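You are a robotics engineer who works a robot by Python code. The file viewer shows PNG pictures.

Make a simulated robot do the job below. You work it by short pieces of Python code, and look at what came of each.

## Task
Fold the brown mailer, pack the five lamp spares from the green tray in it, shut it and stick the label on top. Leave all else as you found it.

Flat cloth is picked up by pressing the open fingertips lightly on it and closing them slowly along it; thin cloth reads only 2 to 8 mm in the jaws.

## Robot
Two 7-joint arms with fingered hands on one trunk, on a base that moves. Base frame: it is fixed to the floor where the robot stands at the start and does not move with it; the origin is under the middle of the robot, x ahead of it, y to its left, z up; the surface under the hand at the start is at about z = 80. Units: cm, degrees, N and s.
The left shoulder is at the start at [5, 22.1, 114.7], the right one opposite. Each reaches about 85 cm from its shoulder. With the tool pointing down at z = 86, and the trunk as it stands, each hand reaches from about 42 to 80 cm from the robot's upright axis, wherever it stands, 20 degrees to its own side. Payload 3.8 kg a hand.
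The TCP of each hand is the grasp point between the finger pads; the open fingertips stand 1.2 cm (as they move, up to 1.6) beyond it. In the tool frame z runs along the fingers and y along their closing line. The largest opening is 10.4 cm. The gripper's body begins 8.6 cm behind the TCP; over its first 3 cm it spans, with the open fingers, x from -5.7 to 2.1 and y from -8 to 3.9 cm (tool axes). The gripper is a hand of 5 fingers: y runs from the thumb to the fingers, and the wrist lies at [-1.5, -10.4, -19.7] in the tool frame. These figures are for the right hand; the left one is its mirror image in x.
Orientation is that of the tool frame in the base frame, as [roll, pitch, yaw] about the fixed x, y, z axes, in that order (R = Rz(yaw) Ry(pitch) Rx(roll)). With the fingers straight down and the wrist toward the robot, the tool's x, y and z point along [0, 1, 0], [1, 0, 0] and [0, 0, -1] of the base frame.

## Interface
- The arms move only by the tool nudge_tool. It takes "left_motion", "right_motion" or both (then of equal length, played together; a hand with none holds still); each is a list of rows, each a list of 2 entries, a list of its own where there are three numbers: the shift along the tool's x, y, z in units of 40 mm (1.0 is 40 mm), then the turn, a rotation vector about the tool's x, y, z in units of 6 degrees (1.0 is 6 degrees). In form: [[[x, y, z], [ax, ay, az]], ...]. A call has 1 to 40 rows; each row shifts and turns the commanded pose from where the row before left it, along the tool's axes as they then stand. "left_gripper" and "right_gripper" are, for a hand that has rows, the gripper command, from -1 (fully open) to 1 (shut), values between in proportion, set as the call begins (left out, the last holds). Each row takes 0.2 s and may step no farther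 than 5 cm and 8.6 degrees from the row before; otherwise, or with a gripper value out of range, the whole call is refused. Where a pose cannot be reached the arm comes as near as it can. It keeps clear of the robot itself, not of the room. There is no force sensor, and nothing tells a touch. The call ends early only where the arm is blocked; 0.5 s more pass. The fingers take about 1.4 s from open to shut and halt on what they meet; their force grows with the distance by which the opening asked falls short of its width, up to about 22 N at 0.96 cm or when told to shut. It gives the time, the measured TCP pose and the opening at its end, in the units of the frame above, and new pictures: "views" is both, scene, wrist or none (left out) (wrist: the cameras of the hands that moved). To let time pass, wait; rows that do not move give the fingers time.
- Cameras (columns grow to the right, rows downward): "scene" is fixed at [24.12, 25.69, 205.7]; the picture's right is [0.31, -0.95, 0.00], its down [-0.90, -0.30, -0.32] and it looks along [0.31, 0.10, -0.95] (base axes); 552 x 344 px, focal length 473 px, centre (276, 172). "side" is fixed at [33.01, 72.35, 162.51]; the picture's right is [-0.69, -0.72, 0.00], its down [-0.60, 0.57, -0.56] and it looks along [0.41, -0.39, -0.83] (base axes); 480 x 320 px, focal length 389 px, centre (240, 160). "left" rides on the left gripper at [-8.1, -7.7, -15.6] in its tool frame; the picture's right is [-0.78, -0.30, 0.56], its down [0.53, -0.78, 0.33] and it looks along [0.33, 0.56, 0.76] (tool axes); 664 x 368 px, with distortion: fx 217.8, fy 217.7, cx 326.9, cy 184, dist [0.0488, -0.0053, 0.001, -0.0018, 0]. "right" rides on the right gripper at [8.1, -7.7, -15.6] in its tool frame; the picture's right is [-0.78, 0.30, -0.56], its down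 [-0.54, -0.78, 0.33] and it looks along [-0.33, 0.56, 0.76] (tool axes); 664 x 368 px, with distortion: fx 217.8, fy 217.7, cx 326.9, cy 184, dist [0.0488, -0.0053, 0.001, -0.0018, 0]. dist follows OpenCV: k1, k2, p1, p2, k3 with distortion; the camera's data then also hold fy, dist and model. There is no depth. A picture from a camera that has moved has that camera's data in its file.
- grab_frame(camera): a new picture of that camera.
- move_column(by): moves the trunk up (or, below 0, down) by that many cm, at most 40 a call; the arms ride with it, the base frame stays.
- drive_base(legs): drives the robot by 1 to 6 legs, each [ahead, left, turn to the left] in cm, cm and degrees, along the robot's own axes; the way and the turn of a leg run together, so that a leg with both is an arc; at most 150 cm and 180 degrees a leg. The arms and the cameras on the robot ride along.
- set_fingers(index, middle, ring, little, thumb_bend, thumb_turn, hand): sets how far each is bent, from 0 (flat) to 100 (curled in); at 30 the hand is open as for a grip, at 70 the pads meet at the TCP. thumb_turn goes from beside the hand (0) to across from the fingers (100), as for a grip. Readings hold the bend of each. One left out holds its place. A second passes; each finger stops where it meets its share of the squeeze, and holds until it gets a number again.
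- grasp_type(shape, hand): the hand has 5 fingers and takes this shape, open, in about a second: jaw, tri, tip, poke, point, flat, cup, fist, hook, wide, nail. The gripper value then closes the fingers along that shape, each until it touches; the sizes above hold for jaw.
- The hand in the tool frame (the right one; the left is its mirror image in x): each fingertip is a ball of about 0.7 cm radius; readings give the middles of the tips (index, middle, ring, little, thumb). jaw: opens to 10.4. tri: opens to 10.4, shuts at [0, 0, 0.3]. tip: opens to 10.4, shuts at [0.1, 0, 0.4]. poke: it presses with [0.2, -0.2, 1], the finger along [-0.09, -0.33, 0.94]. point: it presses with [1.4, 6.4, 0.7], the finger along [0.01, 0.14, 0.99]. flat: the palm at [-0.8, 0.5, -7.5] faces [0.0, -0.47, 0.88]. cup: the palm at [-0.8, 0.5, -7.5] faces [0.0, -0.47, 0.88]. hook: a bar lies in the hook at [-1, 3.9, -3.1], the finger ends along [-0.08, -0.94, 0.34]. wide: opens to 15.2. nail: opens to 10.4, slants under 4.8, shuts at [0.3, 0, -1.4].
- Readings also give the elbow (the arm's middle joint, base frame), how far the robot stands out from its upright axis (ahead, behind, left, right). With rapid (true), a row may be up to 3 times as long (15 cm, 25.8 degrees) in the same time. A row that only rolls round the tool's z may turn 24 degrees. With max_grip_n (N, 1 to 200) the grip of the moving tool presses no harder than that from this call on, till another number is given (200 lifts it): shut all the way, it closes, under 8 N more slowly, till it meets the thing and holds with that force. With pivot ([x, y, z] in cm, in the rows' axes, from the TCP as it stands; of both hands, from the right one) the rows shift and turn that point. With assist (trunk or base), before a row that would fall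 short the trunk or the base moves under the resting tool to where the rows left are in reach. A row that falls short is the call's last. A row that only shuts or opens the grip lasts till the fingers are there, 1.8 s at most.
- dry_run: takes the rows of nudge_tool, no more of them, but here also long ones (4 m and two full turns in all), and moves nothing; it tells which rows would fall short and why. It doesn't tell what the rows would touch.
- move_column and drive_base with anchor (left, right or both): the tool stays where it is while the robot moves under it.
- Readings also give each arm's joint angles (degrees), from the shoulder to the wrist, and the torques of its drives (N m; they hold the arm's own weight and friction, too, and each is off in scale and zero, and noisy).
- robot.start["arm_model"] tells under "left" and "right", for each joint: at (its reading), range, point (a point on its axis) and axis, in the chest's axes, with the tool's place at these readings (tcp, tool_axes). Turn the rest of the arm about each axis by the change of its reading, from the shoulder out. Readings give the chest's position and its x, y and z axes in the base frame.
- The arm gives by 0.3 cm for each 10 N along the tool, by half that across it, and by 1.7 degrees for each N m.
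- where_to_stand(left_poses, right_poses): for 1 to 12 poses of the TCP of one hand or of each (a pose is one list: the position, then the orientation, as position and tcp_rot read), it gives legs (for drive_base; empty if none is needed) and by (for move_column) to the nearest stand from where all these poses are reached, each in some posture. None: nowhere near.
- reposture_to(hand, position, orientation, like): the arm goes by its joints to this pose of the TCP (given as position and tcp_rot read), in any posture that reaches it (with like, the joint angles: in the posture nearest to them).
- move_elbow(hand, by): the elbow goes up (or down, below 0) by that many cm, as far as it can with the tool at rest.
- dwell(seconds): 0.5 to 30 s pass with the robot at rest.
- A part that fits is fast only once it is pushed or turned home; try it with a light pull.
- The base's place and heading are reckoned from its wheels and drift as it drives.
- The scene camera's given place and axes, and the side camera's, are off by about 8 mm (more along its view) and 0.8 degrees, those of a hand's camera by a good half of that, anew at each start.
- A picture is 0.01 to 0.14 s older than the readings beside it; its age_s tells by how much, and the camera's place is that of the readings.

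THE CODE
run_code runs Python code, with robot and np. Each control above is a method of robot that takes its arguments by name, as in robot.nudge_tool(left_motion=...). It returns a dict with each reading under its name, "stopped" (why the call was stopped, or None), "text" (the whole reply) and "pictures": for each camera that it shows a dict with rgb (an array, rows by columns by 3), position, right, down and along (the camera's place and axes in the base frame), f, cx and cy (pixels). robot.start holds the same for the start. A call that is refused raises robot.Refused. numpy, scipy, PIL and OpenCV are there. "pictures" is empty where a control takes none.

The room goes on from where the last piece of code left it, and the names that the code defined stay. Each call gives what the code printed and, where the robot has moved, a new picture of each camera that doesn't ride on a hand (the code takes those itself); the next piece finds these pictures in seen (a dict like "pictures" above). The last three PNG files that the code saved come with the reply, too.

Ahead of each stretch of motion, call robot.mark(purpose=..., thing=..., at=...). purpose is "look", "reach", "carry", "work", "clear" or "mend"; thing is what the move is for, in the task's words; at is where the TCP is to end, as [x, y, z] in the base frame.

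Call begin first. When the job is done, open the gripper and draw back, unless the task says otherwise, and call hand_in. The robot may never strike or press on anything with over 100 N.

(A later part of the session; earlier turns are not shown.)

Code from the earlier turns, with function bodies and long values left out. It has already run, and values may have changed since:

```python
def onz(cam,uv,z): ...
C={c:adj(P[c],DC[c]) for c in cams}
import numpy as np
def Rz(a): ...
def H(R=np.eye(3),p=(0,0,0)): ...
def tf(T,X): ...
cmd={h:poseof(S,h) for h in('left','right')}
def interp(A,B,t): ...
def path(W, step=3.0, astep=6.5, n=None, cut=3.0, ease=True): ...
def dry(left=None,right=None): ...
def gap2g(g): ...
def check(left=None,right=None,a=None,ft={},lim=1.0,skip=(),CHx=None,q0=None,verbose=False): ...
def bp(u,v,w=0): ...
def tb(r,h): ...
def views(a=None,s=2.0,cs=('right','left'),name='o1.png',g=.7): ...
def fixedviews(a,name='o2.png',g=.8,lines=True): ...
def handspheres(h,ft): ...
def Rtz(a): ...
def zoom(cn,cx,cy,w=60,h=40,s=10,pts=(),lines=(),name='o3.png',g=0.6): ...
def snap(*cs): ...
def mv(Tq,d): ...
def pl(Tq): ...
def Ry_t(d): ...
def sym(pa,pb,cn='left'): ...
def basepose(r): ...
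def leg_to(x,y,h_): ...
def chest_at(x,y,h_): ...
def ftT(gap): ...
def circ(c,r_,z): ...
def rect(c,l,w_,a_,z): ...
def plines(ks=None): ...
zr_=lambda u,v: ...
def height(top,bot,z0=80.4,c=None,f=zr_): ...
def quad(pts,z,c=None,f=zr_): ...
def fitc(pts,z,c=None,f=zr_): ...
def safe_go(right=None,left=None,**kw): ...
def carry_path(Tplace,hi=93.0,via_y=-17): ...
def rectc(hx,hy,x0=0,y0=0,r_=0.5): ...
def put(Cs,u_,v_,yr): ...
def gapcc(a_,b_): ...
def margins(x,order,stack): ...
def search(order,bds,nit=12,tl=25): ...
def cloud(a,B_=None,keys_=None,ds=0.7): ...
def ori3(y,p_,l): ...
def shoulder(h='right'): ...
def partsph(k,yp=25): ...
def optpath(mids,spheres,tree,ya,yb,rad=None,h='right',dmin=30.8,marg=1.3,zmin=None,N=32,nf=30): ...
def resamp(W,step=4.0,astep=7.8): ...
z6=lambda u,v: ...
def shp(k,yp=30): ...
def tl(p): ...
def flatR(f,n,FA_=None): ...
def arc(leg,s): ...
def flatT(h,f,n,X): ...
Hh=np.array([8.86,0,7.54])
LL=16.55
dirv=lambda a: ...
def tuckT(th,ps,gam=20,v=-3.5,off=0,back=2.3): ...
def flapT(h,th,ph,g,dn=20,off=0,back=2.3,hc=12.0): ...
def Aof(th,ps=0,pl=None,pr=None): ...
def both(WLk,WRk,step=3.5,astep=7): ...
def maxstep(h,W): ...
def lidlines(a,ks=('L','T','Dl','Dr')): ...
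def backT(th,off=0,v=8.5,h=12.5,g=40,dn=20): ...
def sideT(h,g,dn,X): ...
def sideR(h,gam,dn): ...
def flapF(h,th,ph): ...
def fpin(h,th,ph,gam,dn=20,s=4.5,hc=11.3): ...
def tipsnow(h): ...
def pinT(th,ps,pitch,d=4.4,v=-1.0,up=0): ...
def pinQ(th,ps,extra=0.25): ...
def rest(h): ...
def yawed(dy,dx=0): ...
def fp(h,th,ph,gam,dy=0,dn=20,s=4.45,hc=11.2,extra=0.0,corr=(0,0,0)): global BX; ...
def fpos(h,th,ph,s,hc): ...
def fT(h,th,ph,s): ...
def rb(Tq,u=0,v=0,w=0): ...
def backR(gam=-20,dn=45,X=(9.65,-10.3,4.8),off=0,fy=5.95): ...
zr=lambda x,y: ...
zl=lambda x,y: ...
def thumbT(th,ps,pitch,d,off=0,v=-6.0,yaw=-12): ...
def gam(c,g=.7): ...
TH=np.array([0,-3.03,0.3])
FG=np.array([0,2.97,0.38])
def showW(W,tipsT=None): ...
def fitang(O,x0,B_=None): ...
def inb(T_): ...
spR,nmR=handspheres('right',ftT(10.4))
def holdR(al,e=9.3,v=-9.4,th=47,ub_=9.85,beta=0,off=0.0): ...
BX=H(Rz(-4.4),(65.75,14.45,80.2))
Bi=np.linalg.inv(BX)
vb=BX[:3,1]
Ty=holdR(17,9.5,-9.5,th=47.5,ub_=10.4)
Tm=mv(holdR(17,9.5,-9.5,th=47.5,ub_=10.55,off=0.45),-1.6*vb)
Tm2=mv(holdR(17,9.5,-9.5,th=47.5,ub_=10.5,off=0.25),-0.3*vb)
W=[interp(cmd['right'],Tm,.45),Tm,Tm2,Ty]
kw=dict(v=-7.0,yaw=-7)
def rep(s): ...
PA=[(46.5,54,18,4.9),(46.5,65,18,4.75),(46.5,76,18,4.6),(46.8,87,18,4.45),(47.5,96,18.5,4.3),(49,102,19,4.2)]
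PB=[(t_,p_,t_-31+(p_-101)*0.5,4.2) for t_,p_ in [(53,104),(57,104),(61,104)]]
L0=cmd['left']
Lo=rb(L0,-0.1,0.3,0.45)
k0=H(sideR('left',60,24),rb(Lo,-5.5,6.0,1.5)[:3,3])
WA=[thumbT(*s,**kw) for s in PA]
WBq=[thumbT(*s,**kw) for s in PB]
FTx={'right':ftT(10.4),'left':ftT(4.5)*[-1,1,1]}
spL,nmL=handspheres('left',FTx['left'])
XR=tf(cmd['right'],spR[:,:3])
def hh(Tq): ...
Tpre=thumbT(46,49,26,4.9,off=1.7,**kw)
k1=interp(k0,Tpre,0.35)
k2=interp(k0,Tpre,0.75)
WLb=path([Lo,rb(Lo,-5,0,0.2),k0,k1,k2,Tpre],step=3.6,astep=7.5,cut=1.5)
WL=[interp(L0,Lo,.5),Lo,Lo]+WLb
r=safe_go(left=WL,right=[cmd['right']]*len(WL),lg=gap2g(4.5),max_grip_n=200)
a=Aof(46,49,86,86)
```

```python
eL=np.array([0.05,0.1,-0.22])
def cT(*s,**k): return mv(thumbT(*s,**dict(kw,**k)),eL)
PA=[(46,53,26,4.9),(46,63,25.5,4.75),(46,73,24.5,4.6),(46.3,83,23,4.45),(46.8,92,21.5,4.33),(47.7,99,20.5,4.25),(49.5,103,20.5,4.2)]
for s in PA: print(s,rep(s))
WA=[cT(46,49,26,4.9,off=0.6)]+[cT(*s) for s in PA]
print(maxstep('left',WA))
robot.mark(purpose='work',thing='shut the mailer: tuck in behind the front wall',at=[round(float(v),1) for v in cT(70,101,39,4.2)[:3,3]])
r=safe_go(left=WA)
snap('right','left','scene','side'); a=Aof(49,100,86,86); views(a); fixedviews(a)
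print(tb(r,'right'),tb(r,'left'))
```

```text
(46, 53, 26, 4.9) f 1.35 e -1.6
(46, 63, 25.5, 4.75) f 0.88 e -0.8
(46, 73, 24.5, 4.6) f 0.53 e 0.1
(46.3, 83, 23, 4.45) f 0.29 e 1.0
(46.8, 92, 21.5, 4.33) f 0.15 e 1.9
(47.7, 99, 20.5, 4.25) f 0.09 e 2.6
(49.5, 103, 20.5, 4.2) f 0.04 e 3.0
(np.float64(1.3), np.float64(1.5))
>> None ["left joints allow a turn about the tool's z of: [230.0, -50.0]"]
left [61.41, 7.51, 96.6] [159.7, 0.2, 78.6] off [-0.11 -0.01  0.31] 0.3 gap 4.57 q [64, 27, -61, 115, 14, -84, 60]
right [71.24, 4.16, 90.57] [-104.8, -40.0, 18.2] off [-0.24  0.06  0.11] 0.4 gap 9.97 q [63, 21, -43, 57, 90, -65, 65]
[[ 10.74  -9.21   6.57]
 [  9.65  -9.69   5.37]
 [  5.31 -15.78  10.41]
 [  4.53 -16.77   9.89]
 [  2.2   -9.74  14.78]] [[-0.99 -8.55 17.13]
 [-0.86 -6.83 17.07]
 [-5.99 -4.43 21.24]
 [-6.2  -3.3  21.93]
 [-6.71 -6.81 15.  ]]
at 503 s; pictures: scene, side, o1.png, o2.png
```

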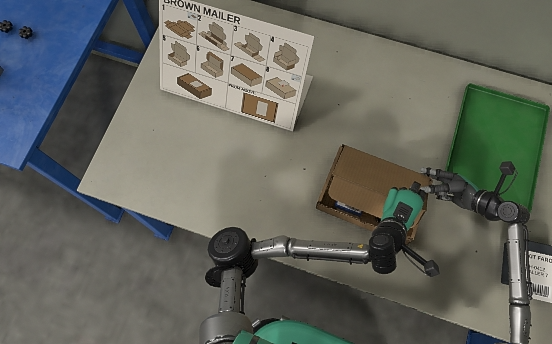

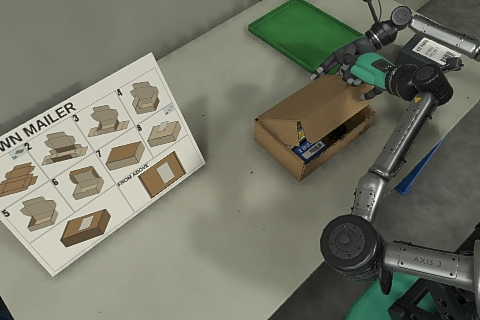

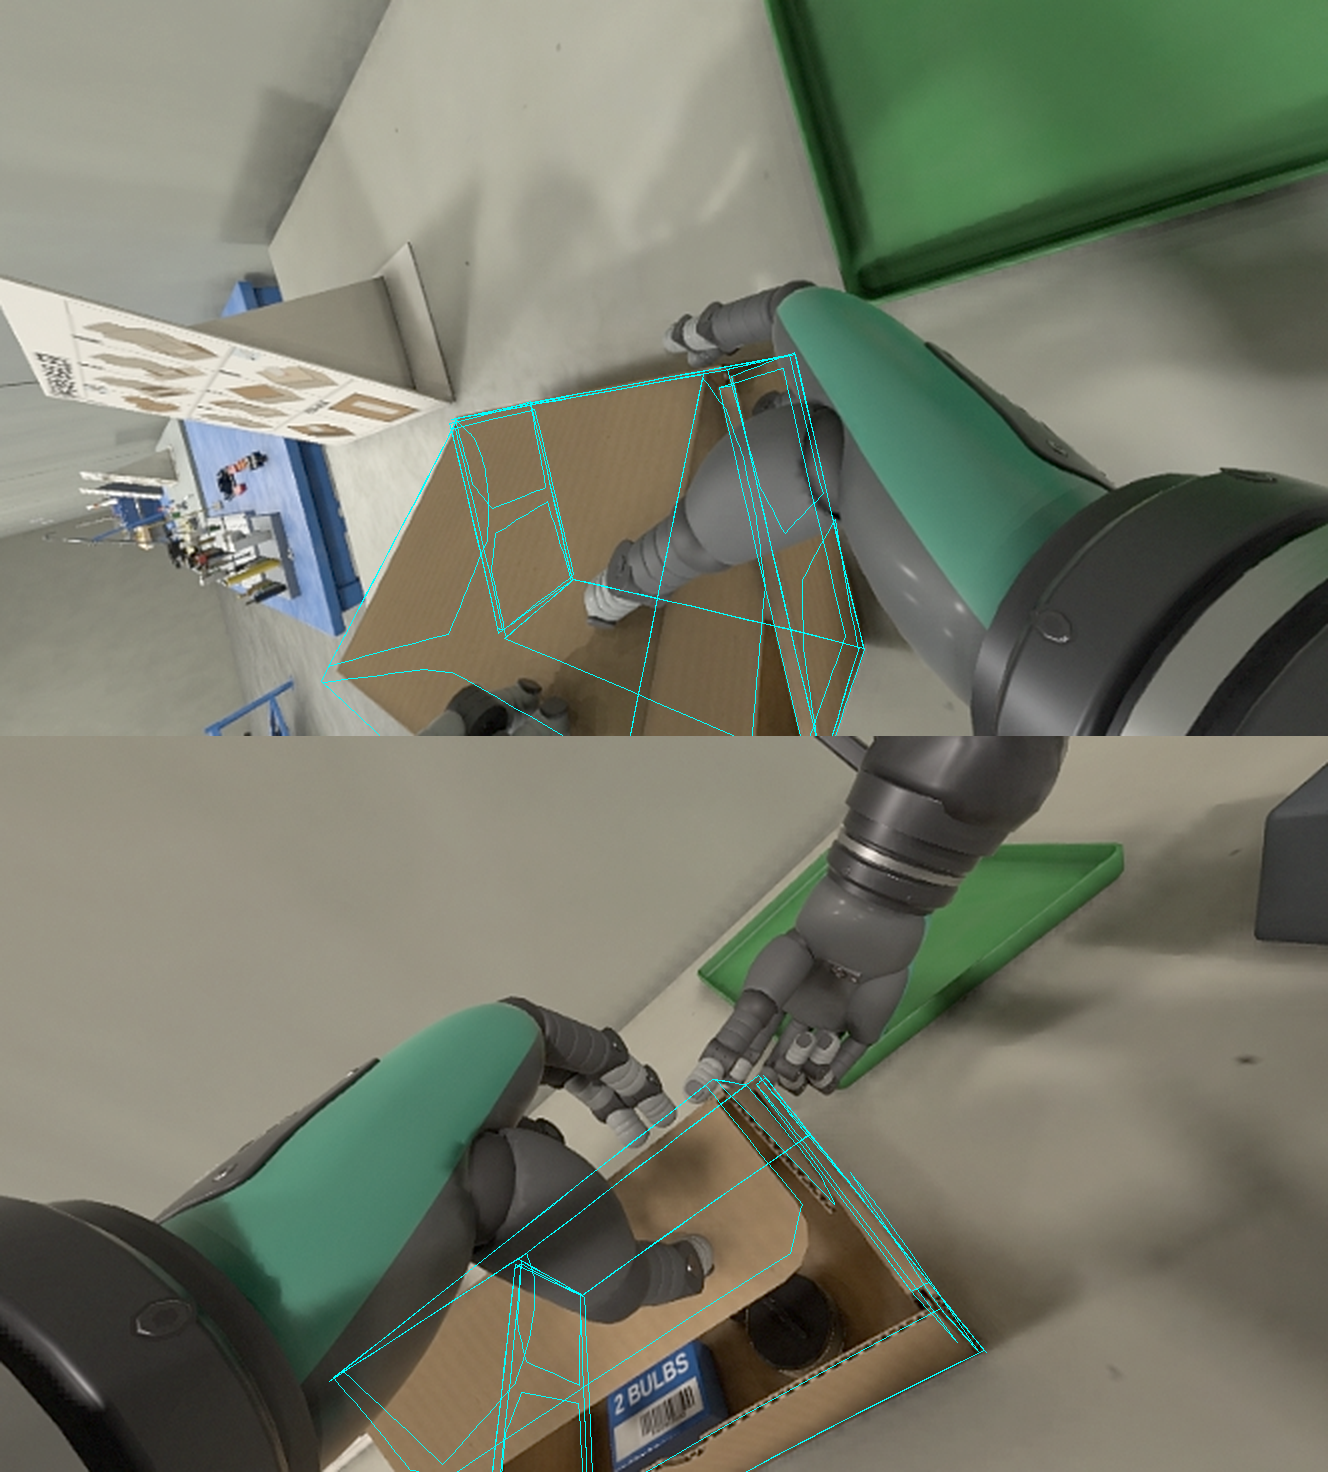

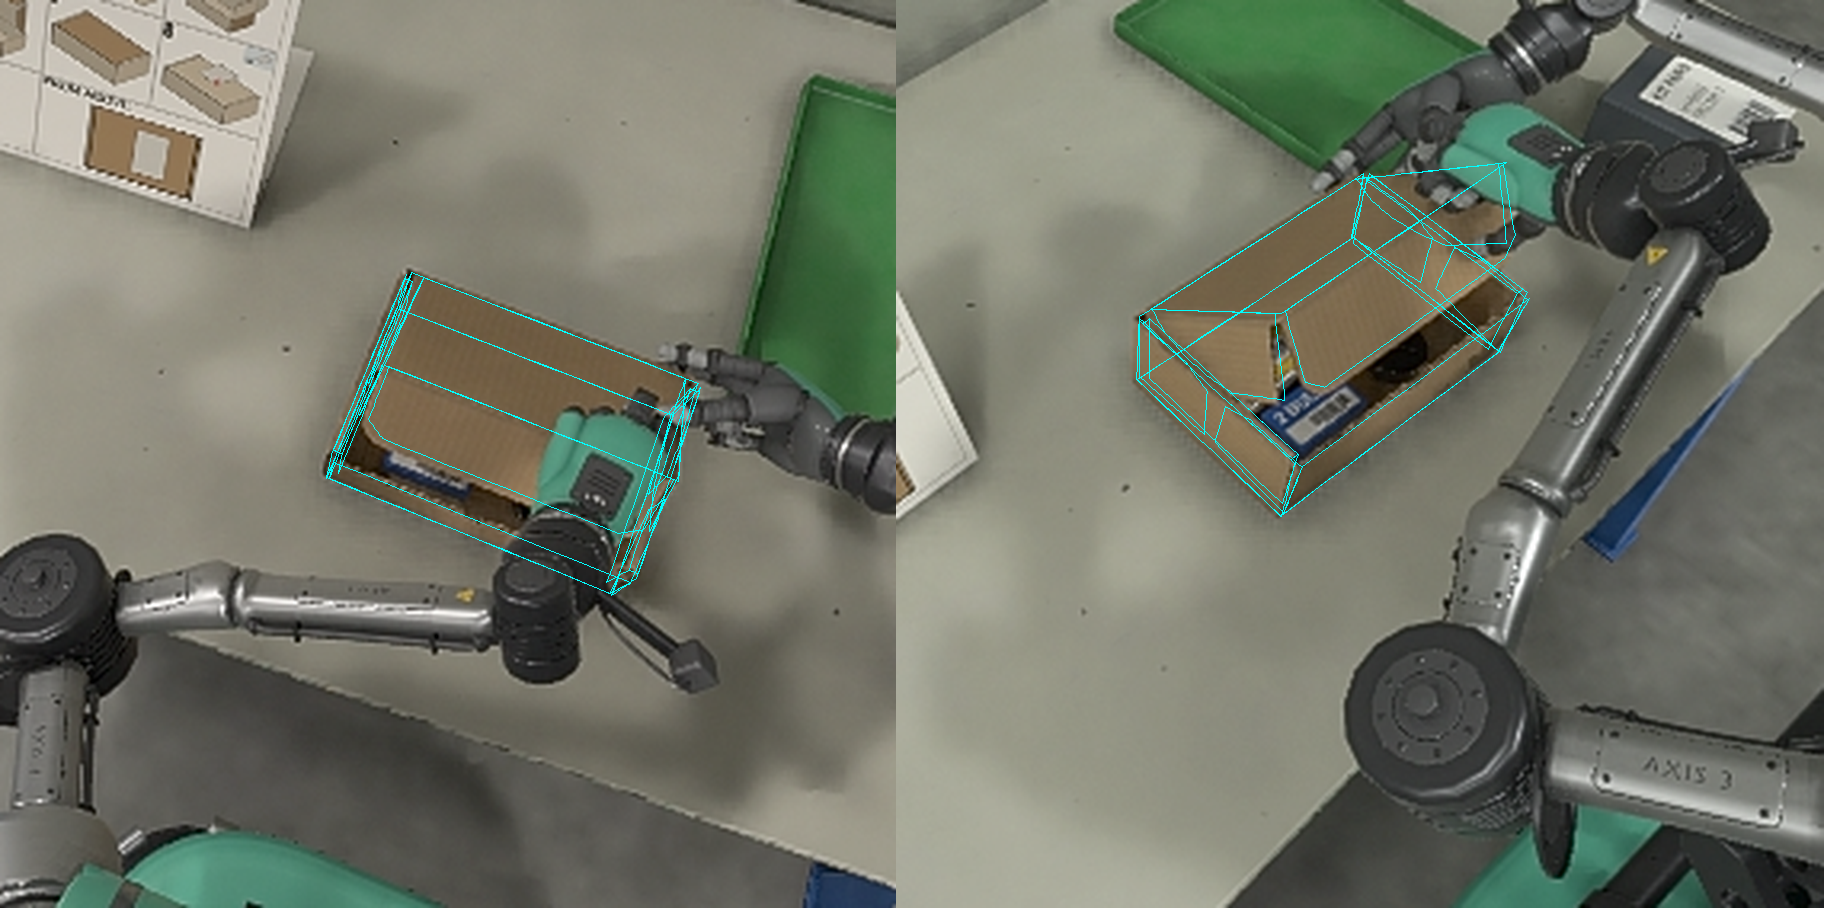

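```python
I1=zoom('left',340,265,w=160,h=102,s=5,name='o1.png',g=.7)
I2=zoom('side',325,135,w=75,h=55,s=10,name='o2.png',g=.7)
I3=zoom('scene',355,190,w=50,h=50,s=12,name='o3.png',g=.7)
```

```text
at 503 s; pictures: o1.png, o2.png, o3.png
```

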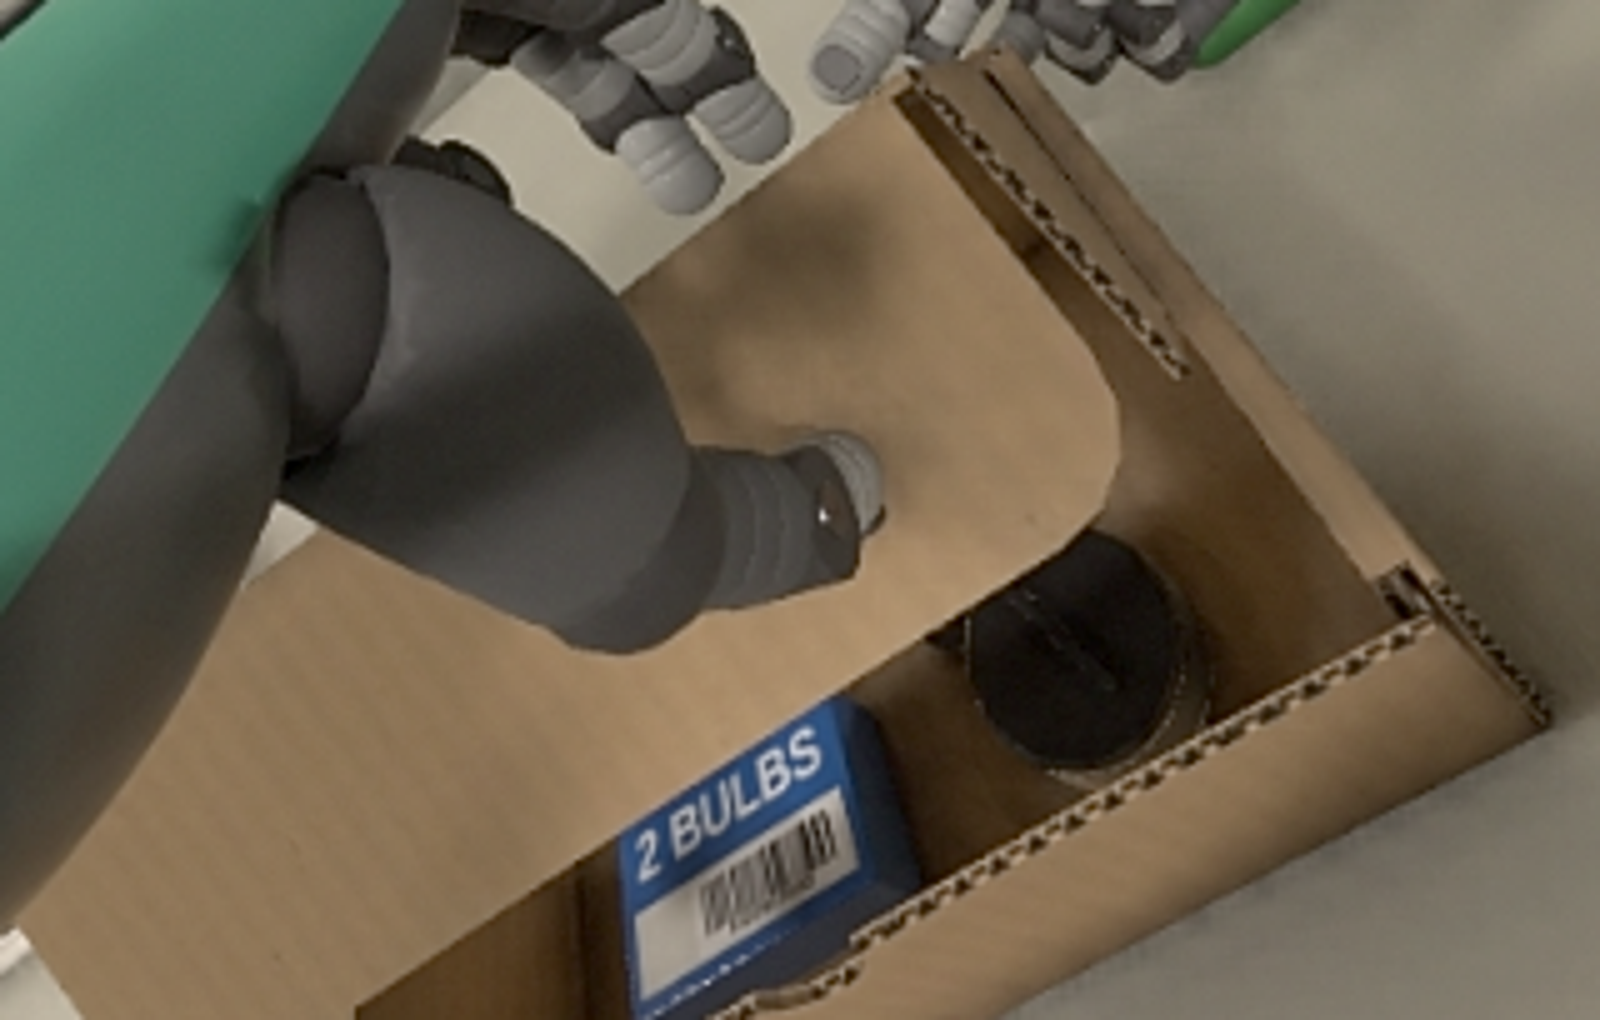

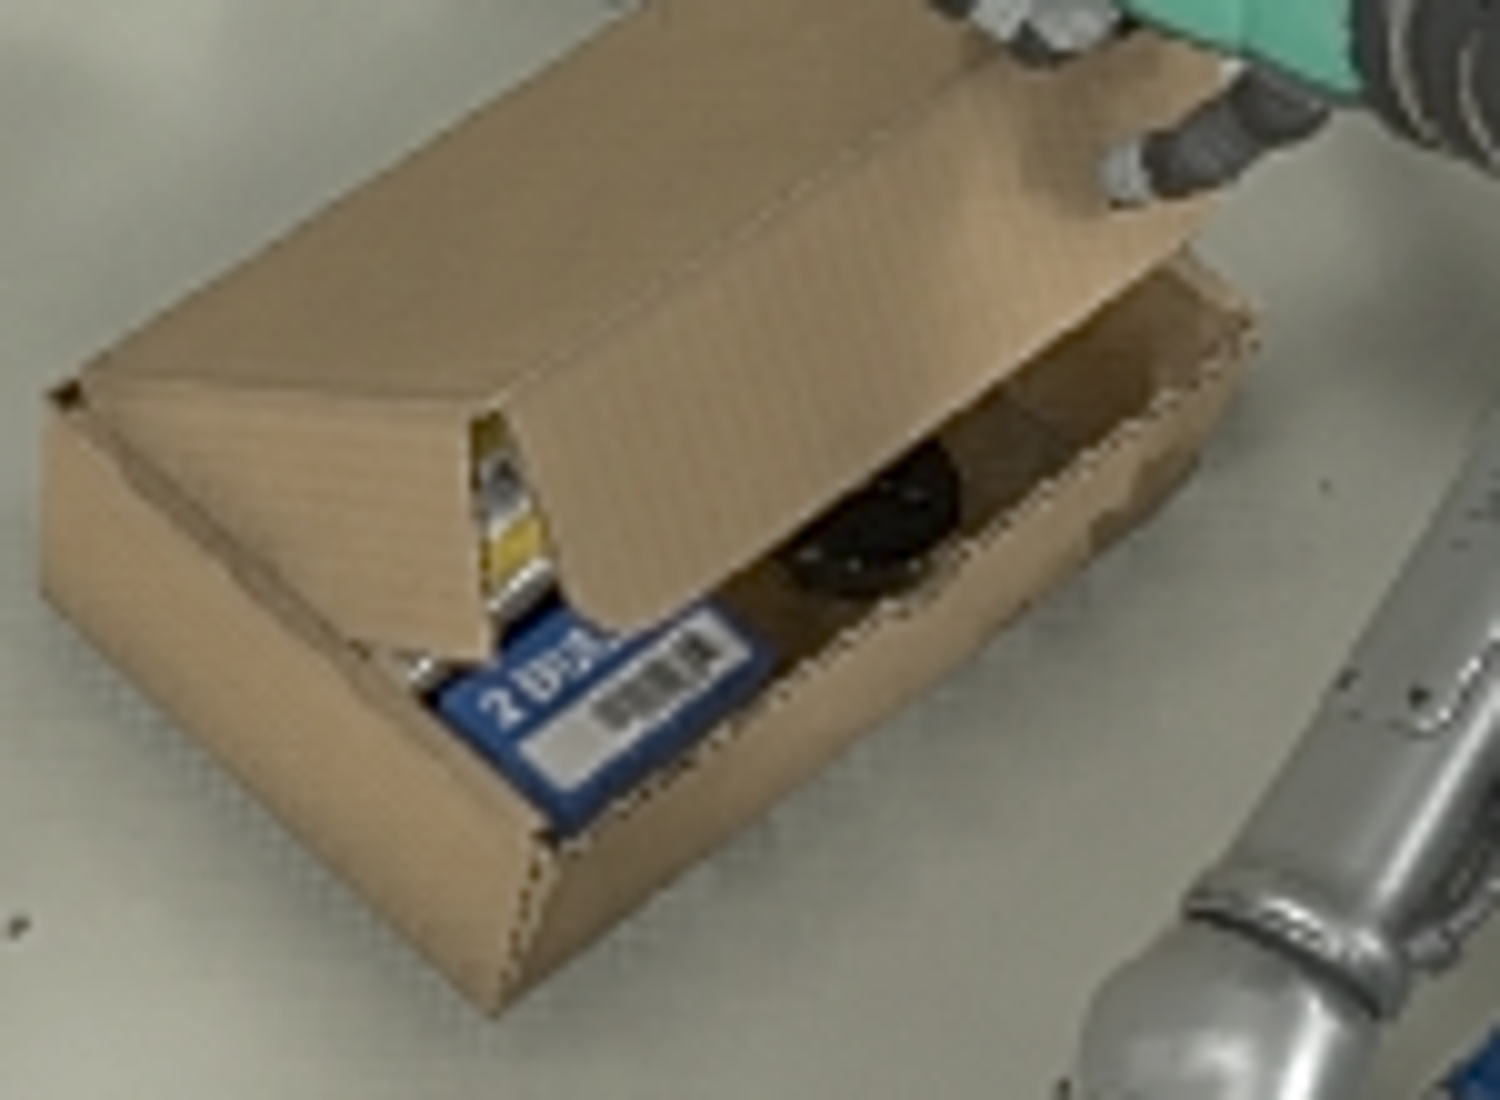

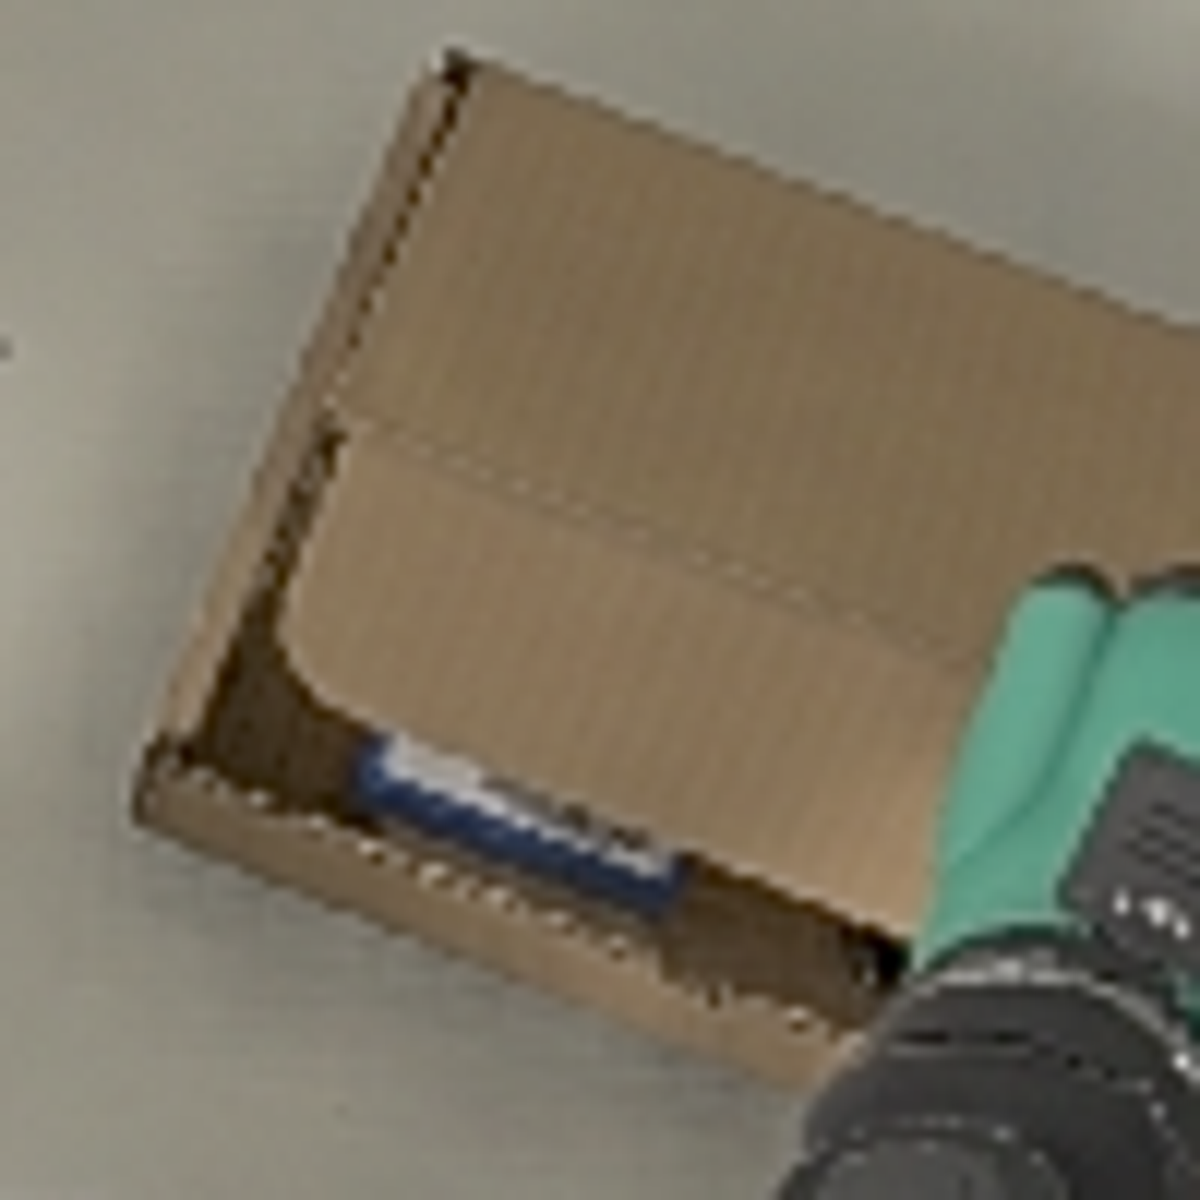

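```python
def zpx(cx,cy,w,h,s): return lambda x,y:(int(cx-w)+x/s-0.5,int(cy-h)+y/s-0.5)
def ray2(cn,px):
    c=C[cn]; p0=np.array(c['position'],float); X=np.array(onz(c,px,90.0),float).reshape(-1)[:3]
    a_,b_=tf(Bi,p0)[[0,2]],tf(Bi,X)[[0,2]]; d=(b_-a_)/np.linalg.norm(b_-a_); return a_,d
def cross2(obs,name=''):
    M=np.zeros((2,2)); b=np.zeros(2); Ls=[]
    for cn,px in obs:
        a_,d=ray2(cn,px); n=np.array([-d[1],d[0]]); M+=np.outer(n,n); b+=n*(n@a_); Ls.append((n,a_))
    X=np.linalg.solve(M+1e-9*np.eye(2),b); print(name,np.round(X,2),'res',[round(float(n@(X-a_)),2) for n,a_ in Ls]); return X
zl_=zpx(340,265,160,102,5); zs_=zpx(325,135,75,55,10); zc_=zpx(355,190,50,50,12)
tipo=[('left',zl_(1000,597)),('left',zl_(500,917)),('side',zs_(700,590)),('side',zs_(1100,300)),('scene',zc_(400,735)),('scene',zc_(850,920))]
rido=[('left',zl_(850,110)),('left',zl_(650,268)),('left',zl_(280,560)),('side',zs_(550,360)),('side',zs_(950,85)),('scene',zc_(400,445)),('scene',zc_(900,635))]
walo=[('left',zl_(1350,668)),('left',zl_(950,895)),('side',zs_(650,775)),('side',zs_(1150,410)),('scene',zc_(300,825)),('scene',zc_(800,1020))]
Xt=cross2(tipo,'tip'); Xr=cross2(rido,'ridge'); Xw=cross2(walo,'wall')
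for cn in ('left','side','scene'): print(cn,np.round(ray2(cn,[o for o in tipo if o[0]==cn][0][1]),2).tolist())
h2_=Hh[[0,2]]; print('theta',np.degrees(np.arctan2(*( (Xr-h2_)*[-1,1]))),'r ridge',np.linalg.norm(Xr-h2_),'r tip',np.linalg.norm(Xt-h2_),'r wall',np.linalg.norm(Xw-h2_),'tuck dir',np.degrees(np.arctan2(*((Xt-Xr)*[-1,1]))),np.linalg.norm(Xt-Xr))
```

```text
tip [-7.35 11.47] res [0.14, 0.15, -0.27, -0.34, 0.13, 0.2]
ridge [-3.5  17.76] res [-0.0, 0.03, 0.08, -0.16, -0.28, 0.24, 0.1]
wall [-9.31  8.94] res [0.24, 0.31, -0.31, -0.26, 0.08, -0.07]
left [[-16.79, 27.49], [0.5, -0.87]]
side [[-37.02, 81.69], [0.39, -0.92]]
scene [[-42.49, 125.98], [0.29, -0.96]]
theta 50.41189309935525 r ridge 16.03385323749332 r tip 16.680229539452935 r wall 18.220526937663067 tuck dir 148.4901750697209 7.373953112230594
at 503 s; pictures: none, as the robot has not moved
```

```python
PB=[(t_,p_,t_-30.5+(p_-101)*0.5,4.2) for t_,p_ in [(52,105.5),(55,107.5),(58,108.5),(61,108.5)]]
for s in PB: print(s,rep(s))
WBq=[cT(*s) for s in PB]
r=safe_go(left=WBq)
snap('right','left','scene','side'); a=Aof(61,102,86,86); views(a); fixedviews(a)
print(tb(r,'right'),tb(r,'left'))
I3=zoom('scene',355,190,w=50,h=50,s=12,name='o3.png',g=.7)
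```

```text
(52, 105.5, 23.75, 4.2) f 0.09 e 3.2
(55, 107.5, 27.75, 4.2) f 0.15 e 3.2
(58, 108.5, 31.25, 4.2) f 0.19 e 3.2
(61, 108.5, 34.25, 4.2) f 0.19 e 3.2
>> None ["left joints allow a turn about the tool's z of: [260.0, -90.0]"]
left [60.1, 7.69, 93.57] [146.2, 0.0, 78.6] off [-0.23  0.03  0.04] 0.4 gap 4.38 q [55, 32, -68, 121, -8, -77, 69]
right [71.36, 4.21, 90.53] [-104.8, -40.1, 18.1] off [-0.12  0.11  0.07] 0.4 gap 9.97 q [63, 21, -43, 57, 90, -65, 65]
[[ 10.87  -9.16   6.53]
 [  9.77  -9.63   5.33]
 [  5.41 -15.72  10.37]
 [  4.63 -16.71   9.84]
 [  2.39  -9.67  14.66]] [[-2.56 -8.44 14.76]
 [-2.41 -6.73 14.7 ]
 [-8.37 -4.23 17.49]
 [-8.73 -3.09 18.09]
 [-7.32 -6.8  11.5 ]]
at 504 s; pictures: scene, side, o1.png, o2.png, o3.png
```

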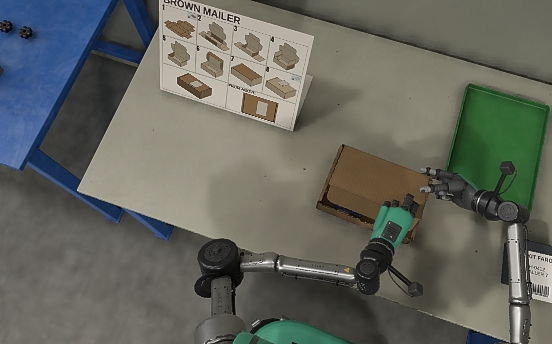

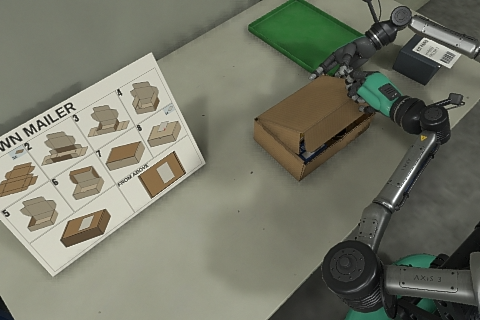

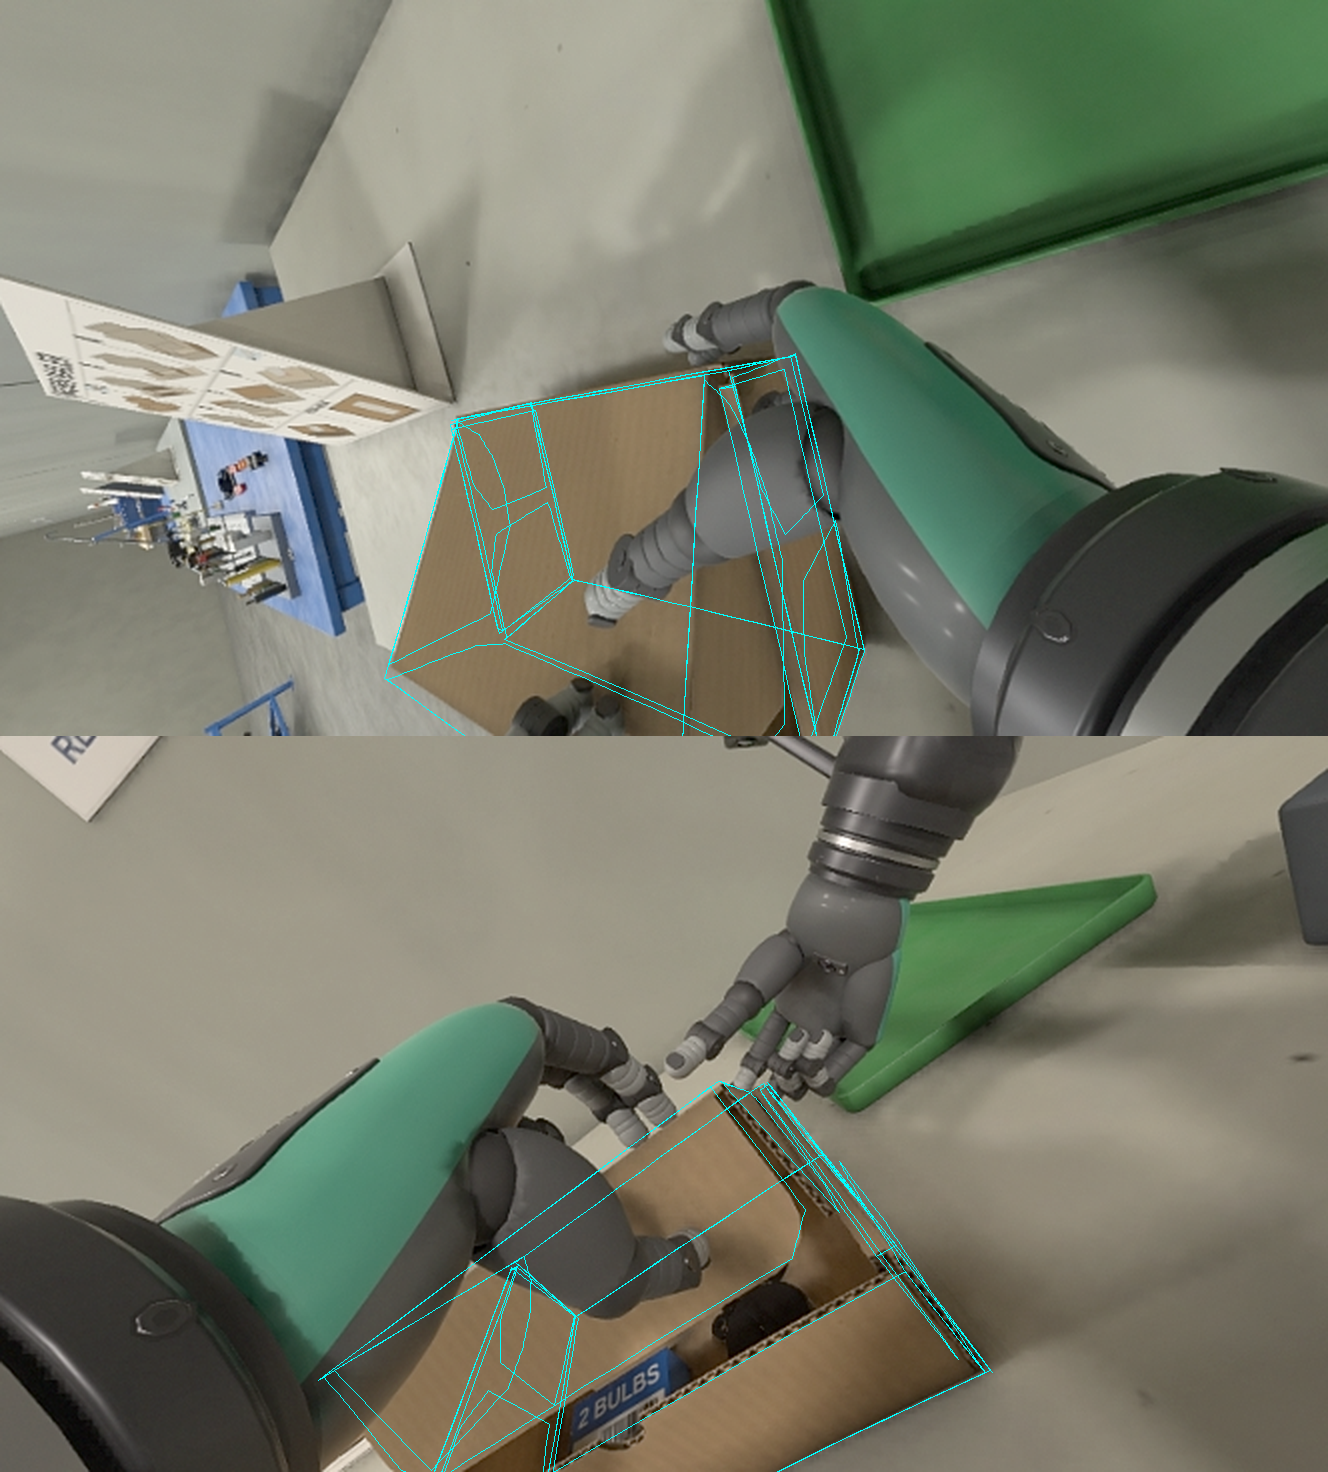

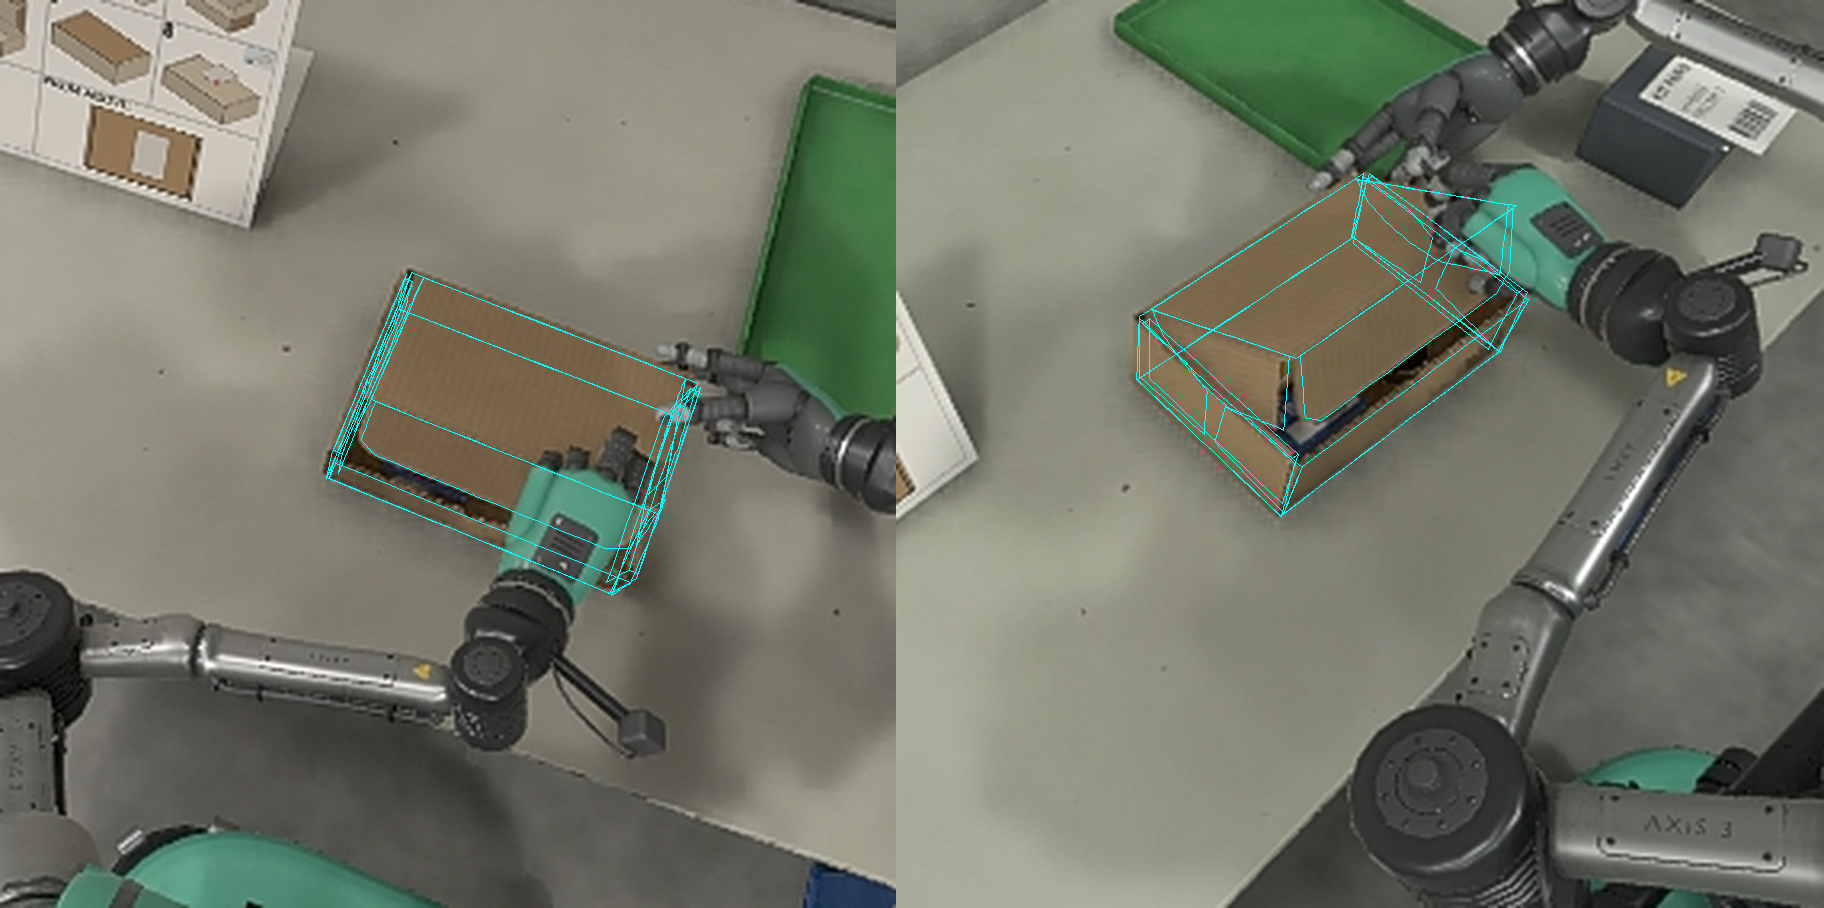

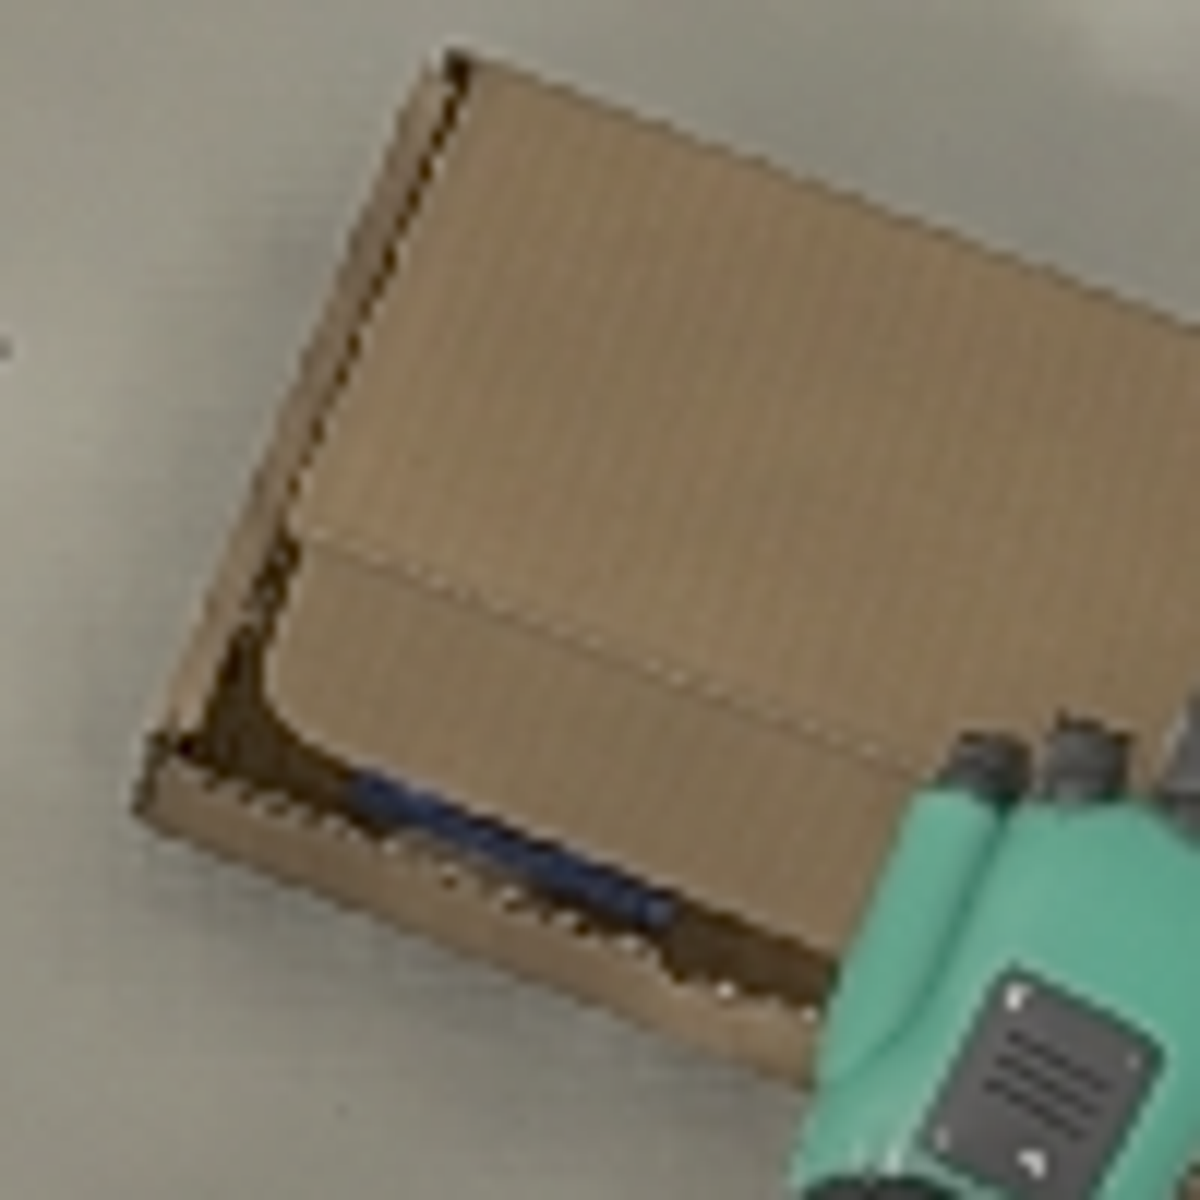

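```python
PB=[(t_,p_,t_-30.5+(p_-101)*0.5,4.2) for t_,p_ in [(63.5,108.5),(66,108),(68.5,107.5),(70.5,106.5)]]
WBq=[cT(*s) for s in PB]
for T_ in WBq: print(np.round(tf(Bi,tf(T_,np.array([TH,FG]))),2).tolist())
r=safe_go(left=WBq)
snap('right','left','scene','side'); a=Aof(70.5,99,86,86); views(a); fixedviews(a)
print(tb(r,'right'),tb(r,'left'))
I1=zoom('left',340,265,w=160,h=102,s=5,name='o3.png',g=.7)
```

```text
[[-7.36, -6.9, 10.67], [-2.55, -7.49, 14.19]]
[[-7.53, -6.9, 9.97], [-2.85, -7.47, 13.68]]
[[-7.67, -6.9, 9.26], [-3.14, -7.45, 13.15]]
[[-7.8, -6.9, 8.7], [-3.37, -7.44, 12.71]]
>> None ["left joints allow a turn about the tool's z of: [100.0, -100.0]"]
left [59.3, 7.86, 91.28] [137.7, 0.1, 78.7] off [-0.13  0.09  0.11] 0.5 gap 4.52 q [50, 34, -73, 121, -26, -72, 78]
right [71.41, 4.17, 90.52] [-104.8, -40.2, 18.1] off [-0.07  0.07  0.06] 0.5 gap 10.0 q [63, 21, -43, 57, 90, -65, 65]
[[ 10.93  -9.19   6.53]
 [  9.74  -9.64   5.34]
 [  5.47 -15.76  10.35]
 [  4.68 -16.75   9.82]
 [  2.43  -9.71  14.64]] [[ -3.6   -8.3   12.86]
 [ -3.45  -6.59  12.78]
 [ -9.75  -4.06  14.62]
 [-10.19  -2.91  15.13]
 [ -7.93  -6.97   8.85]]
at 505 s; pictures: scene, side, o1.png, o2.png, o3.png
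```

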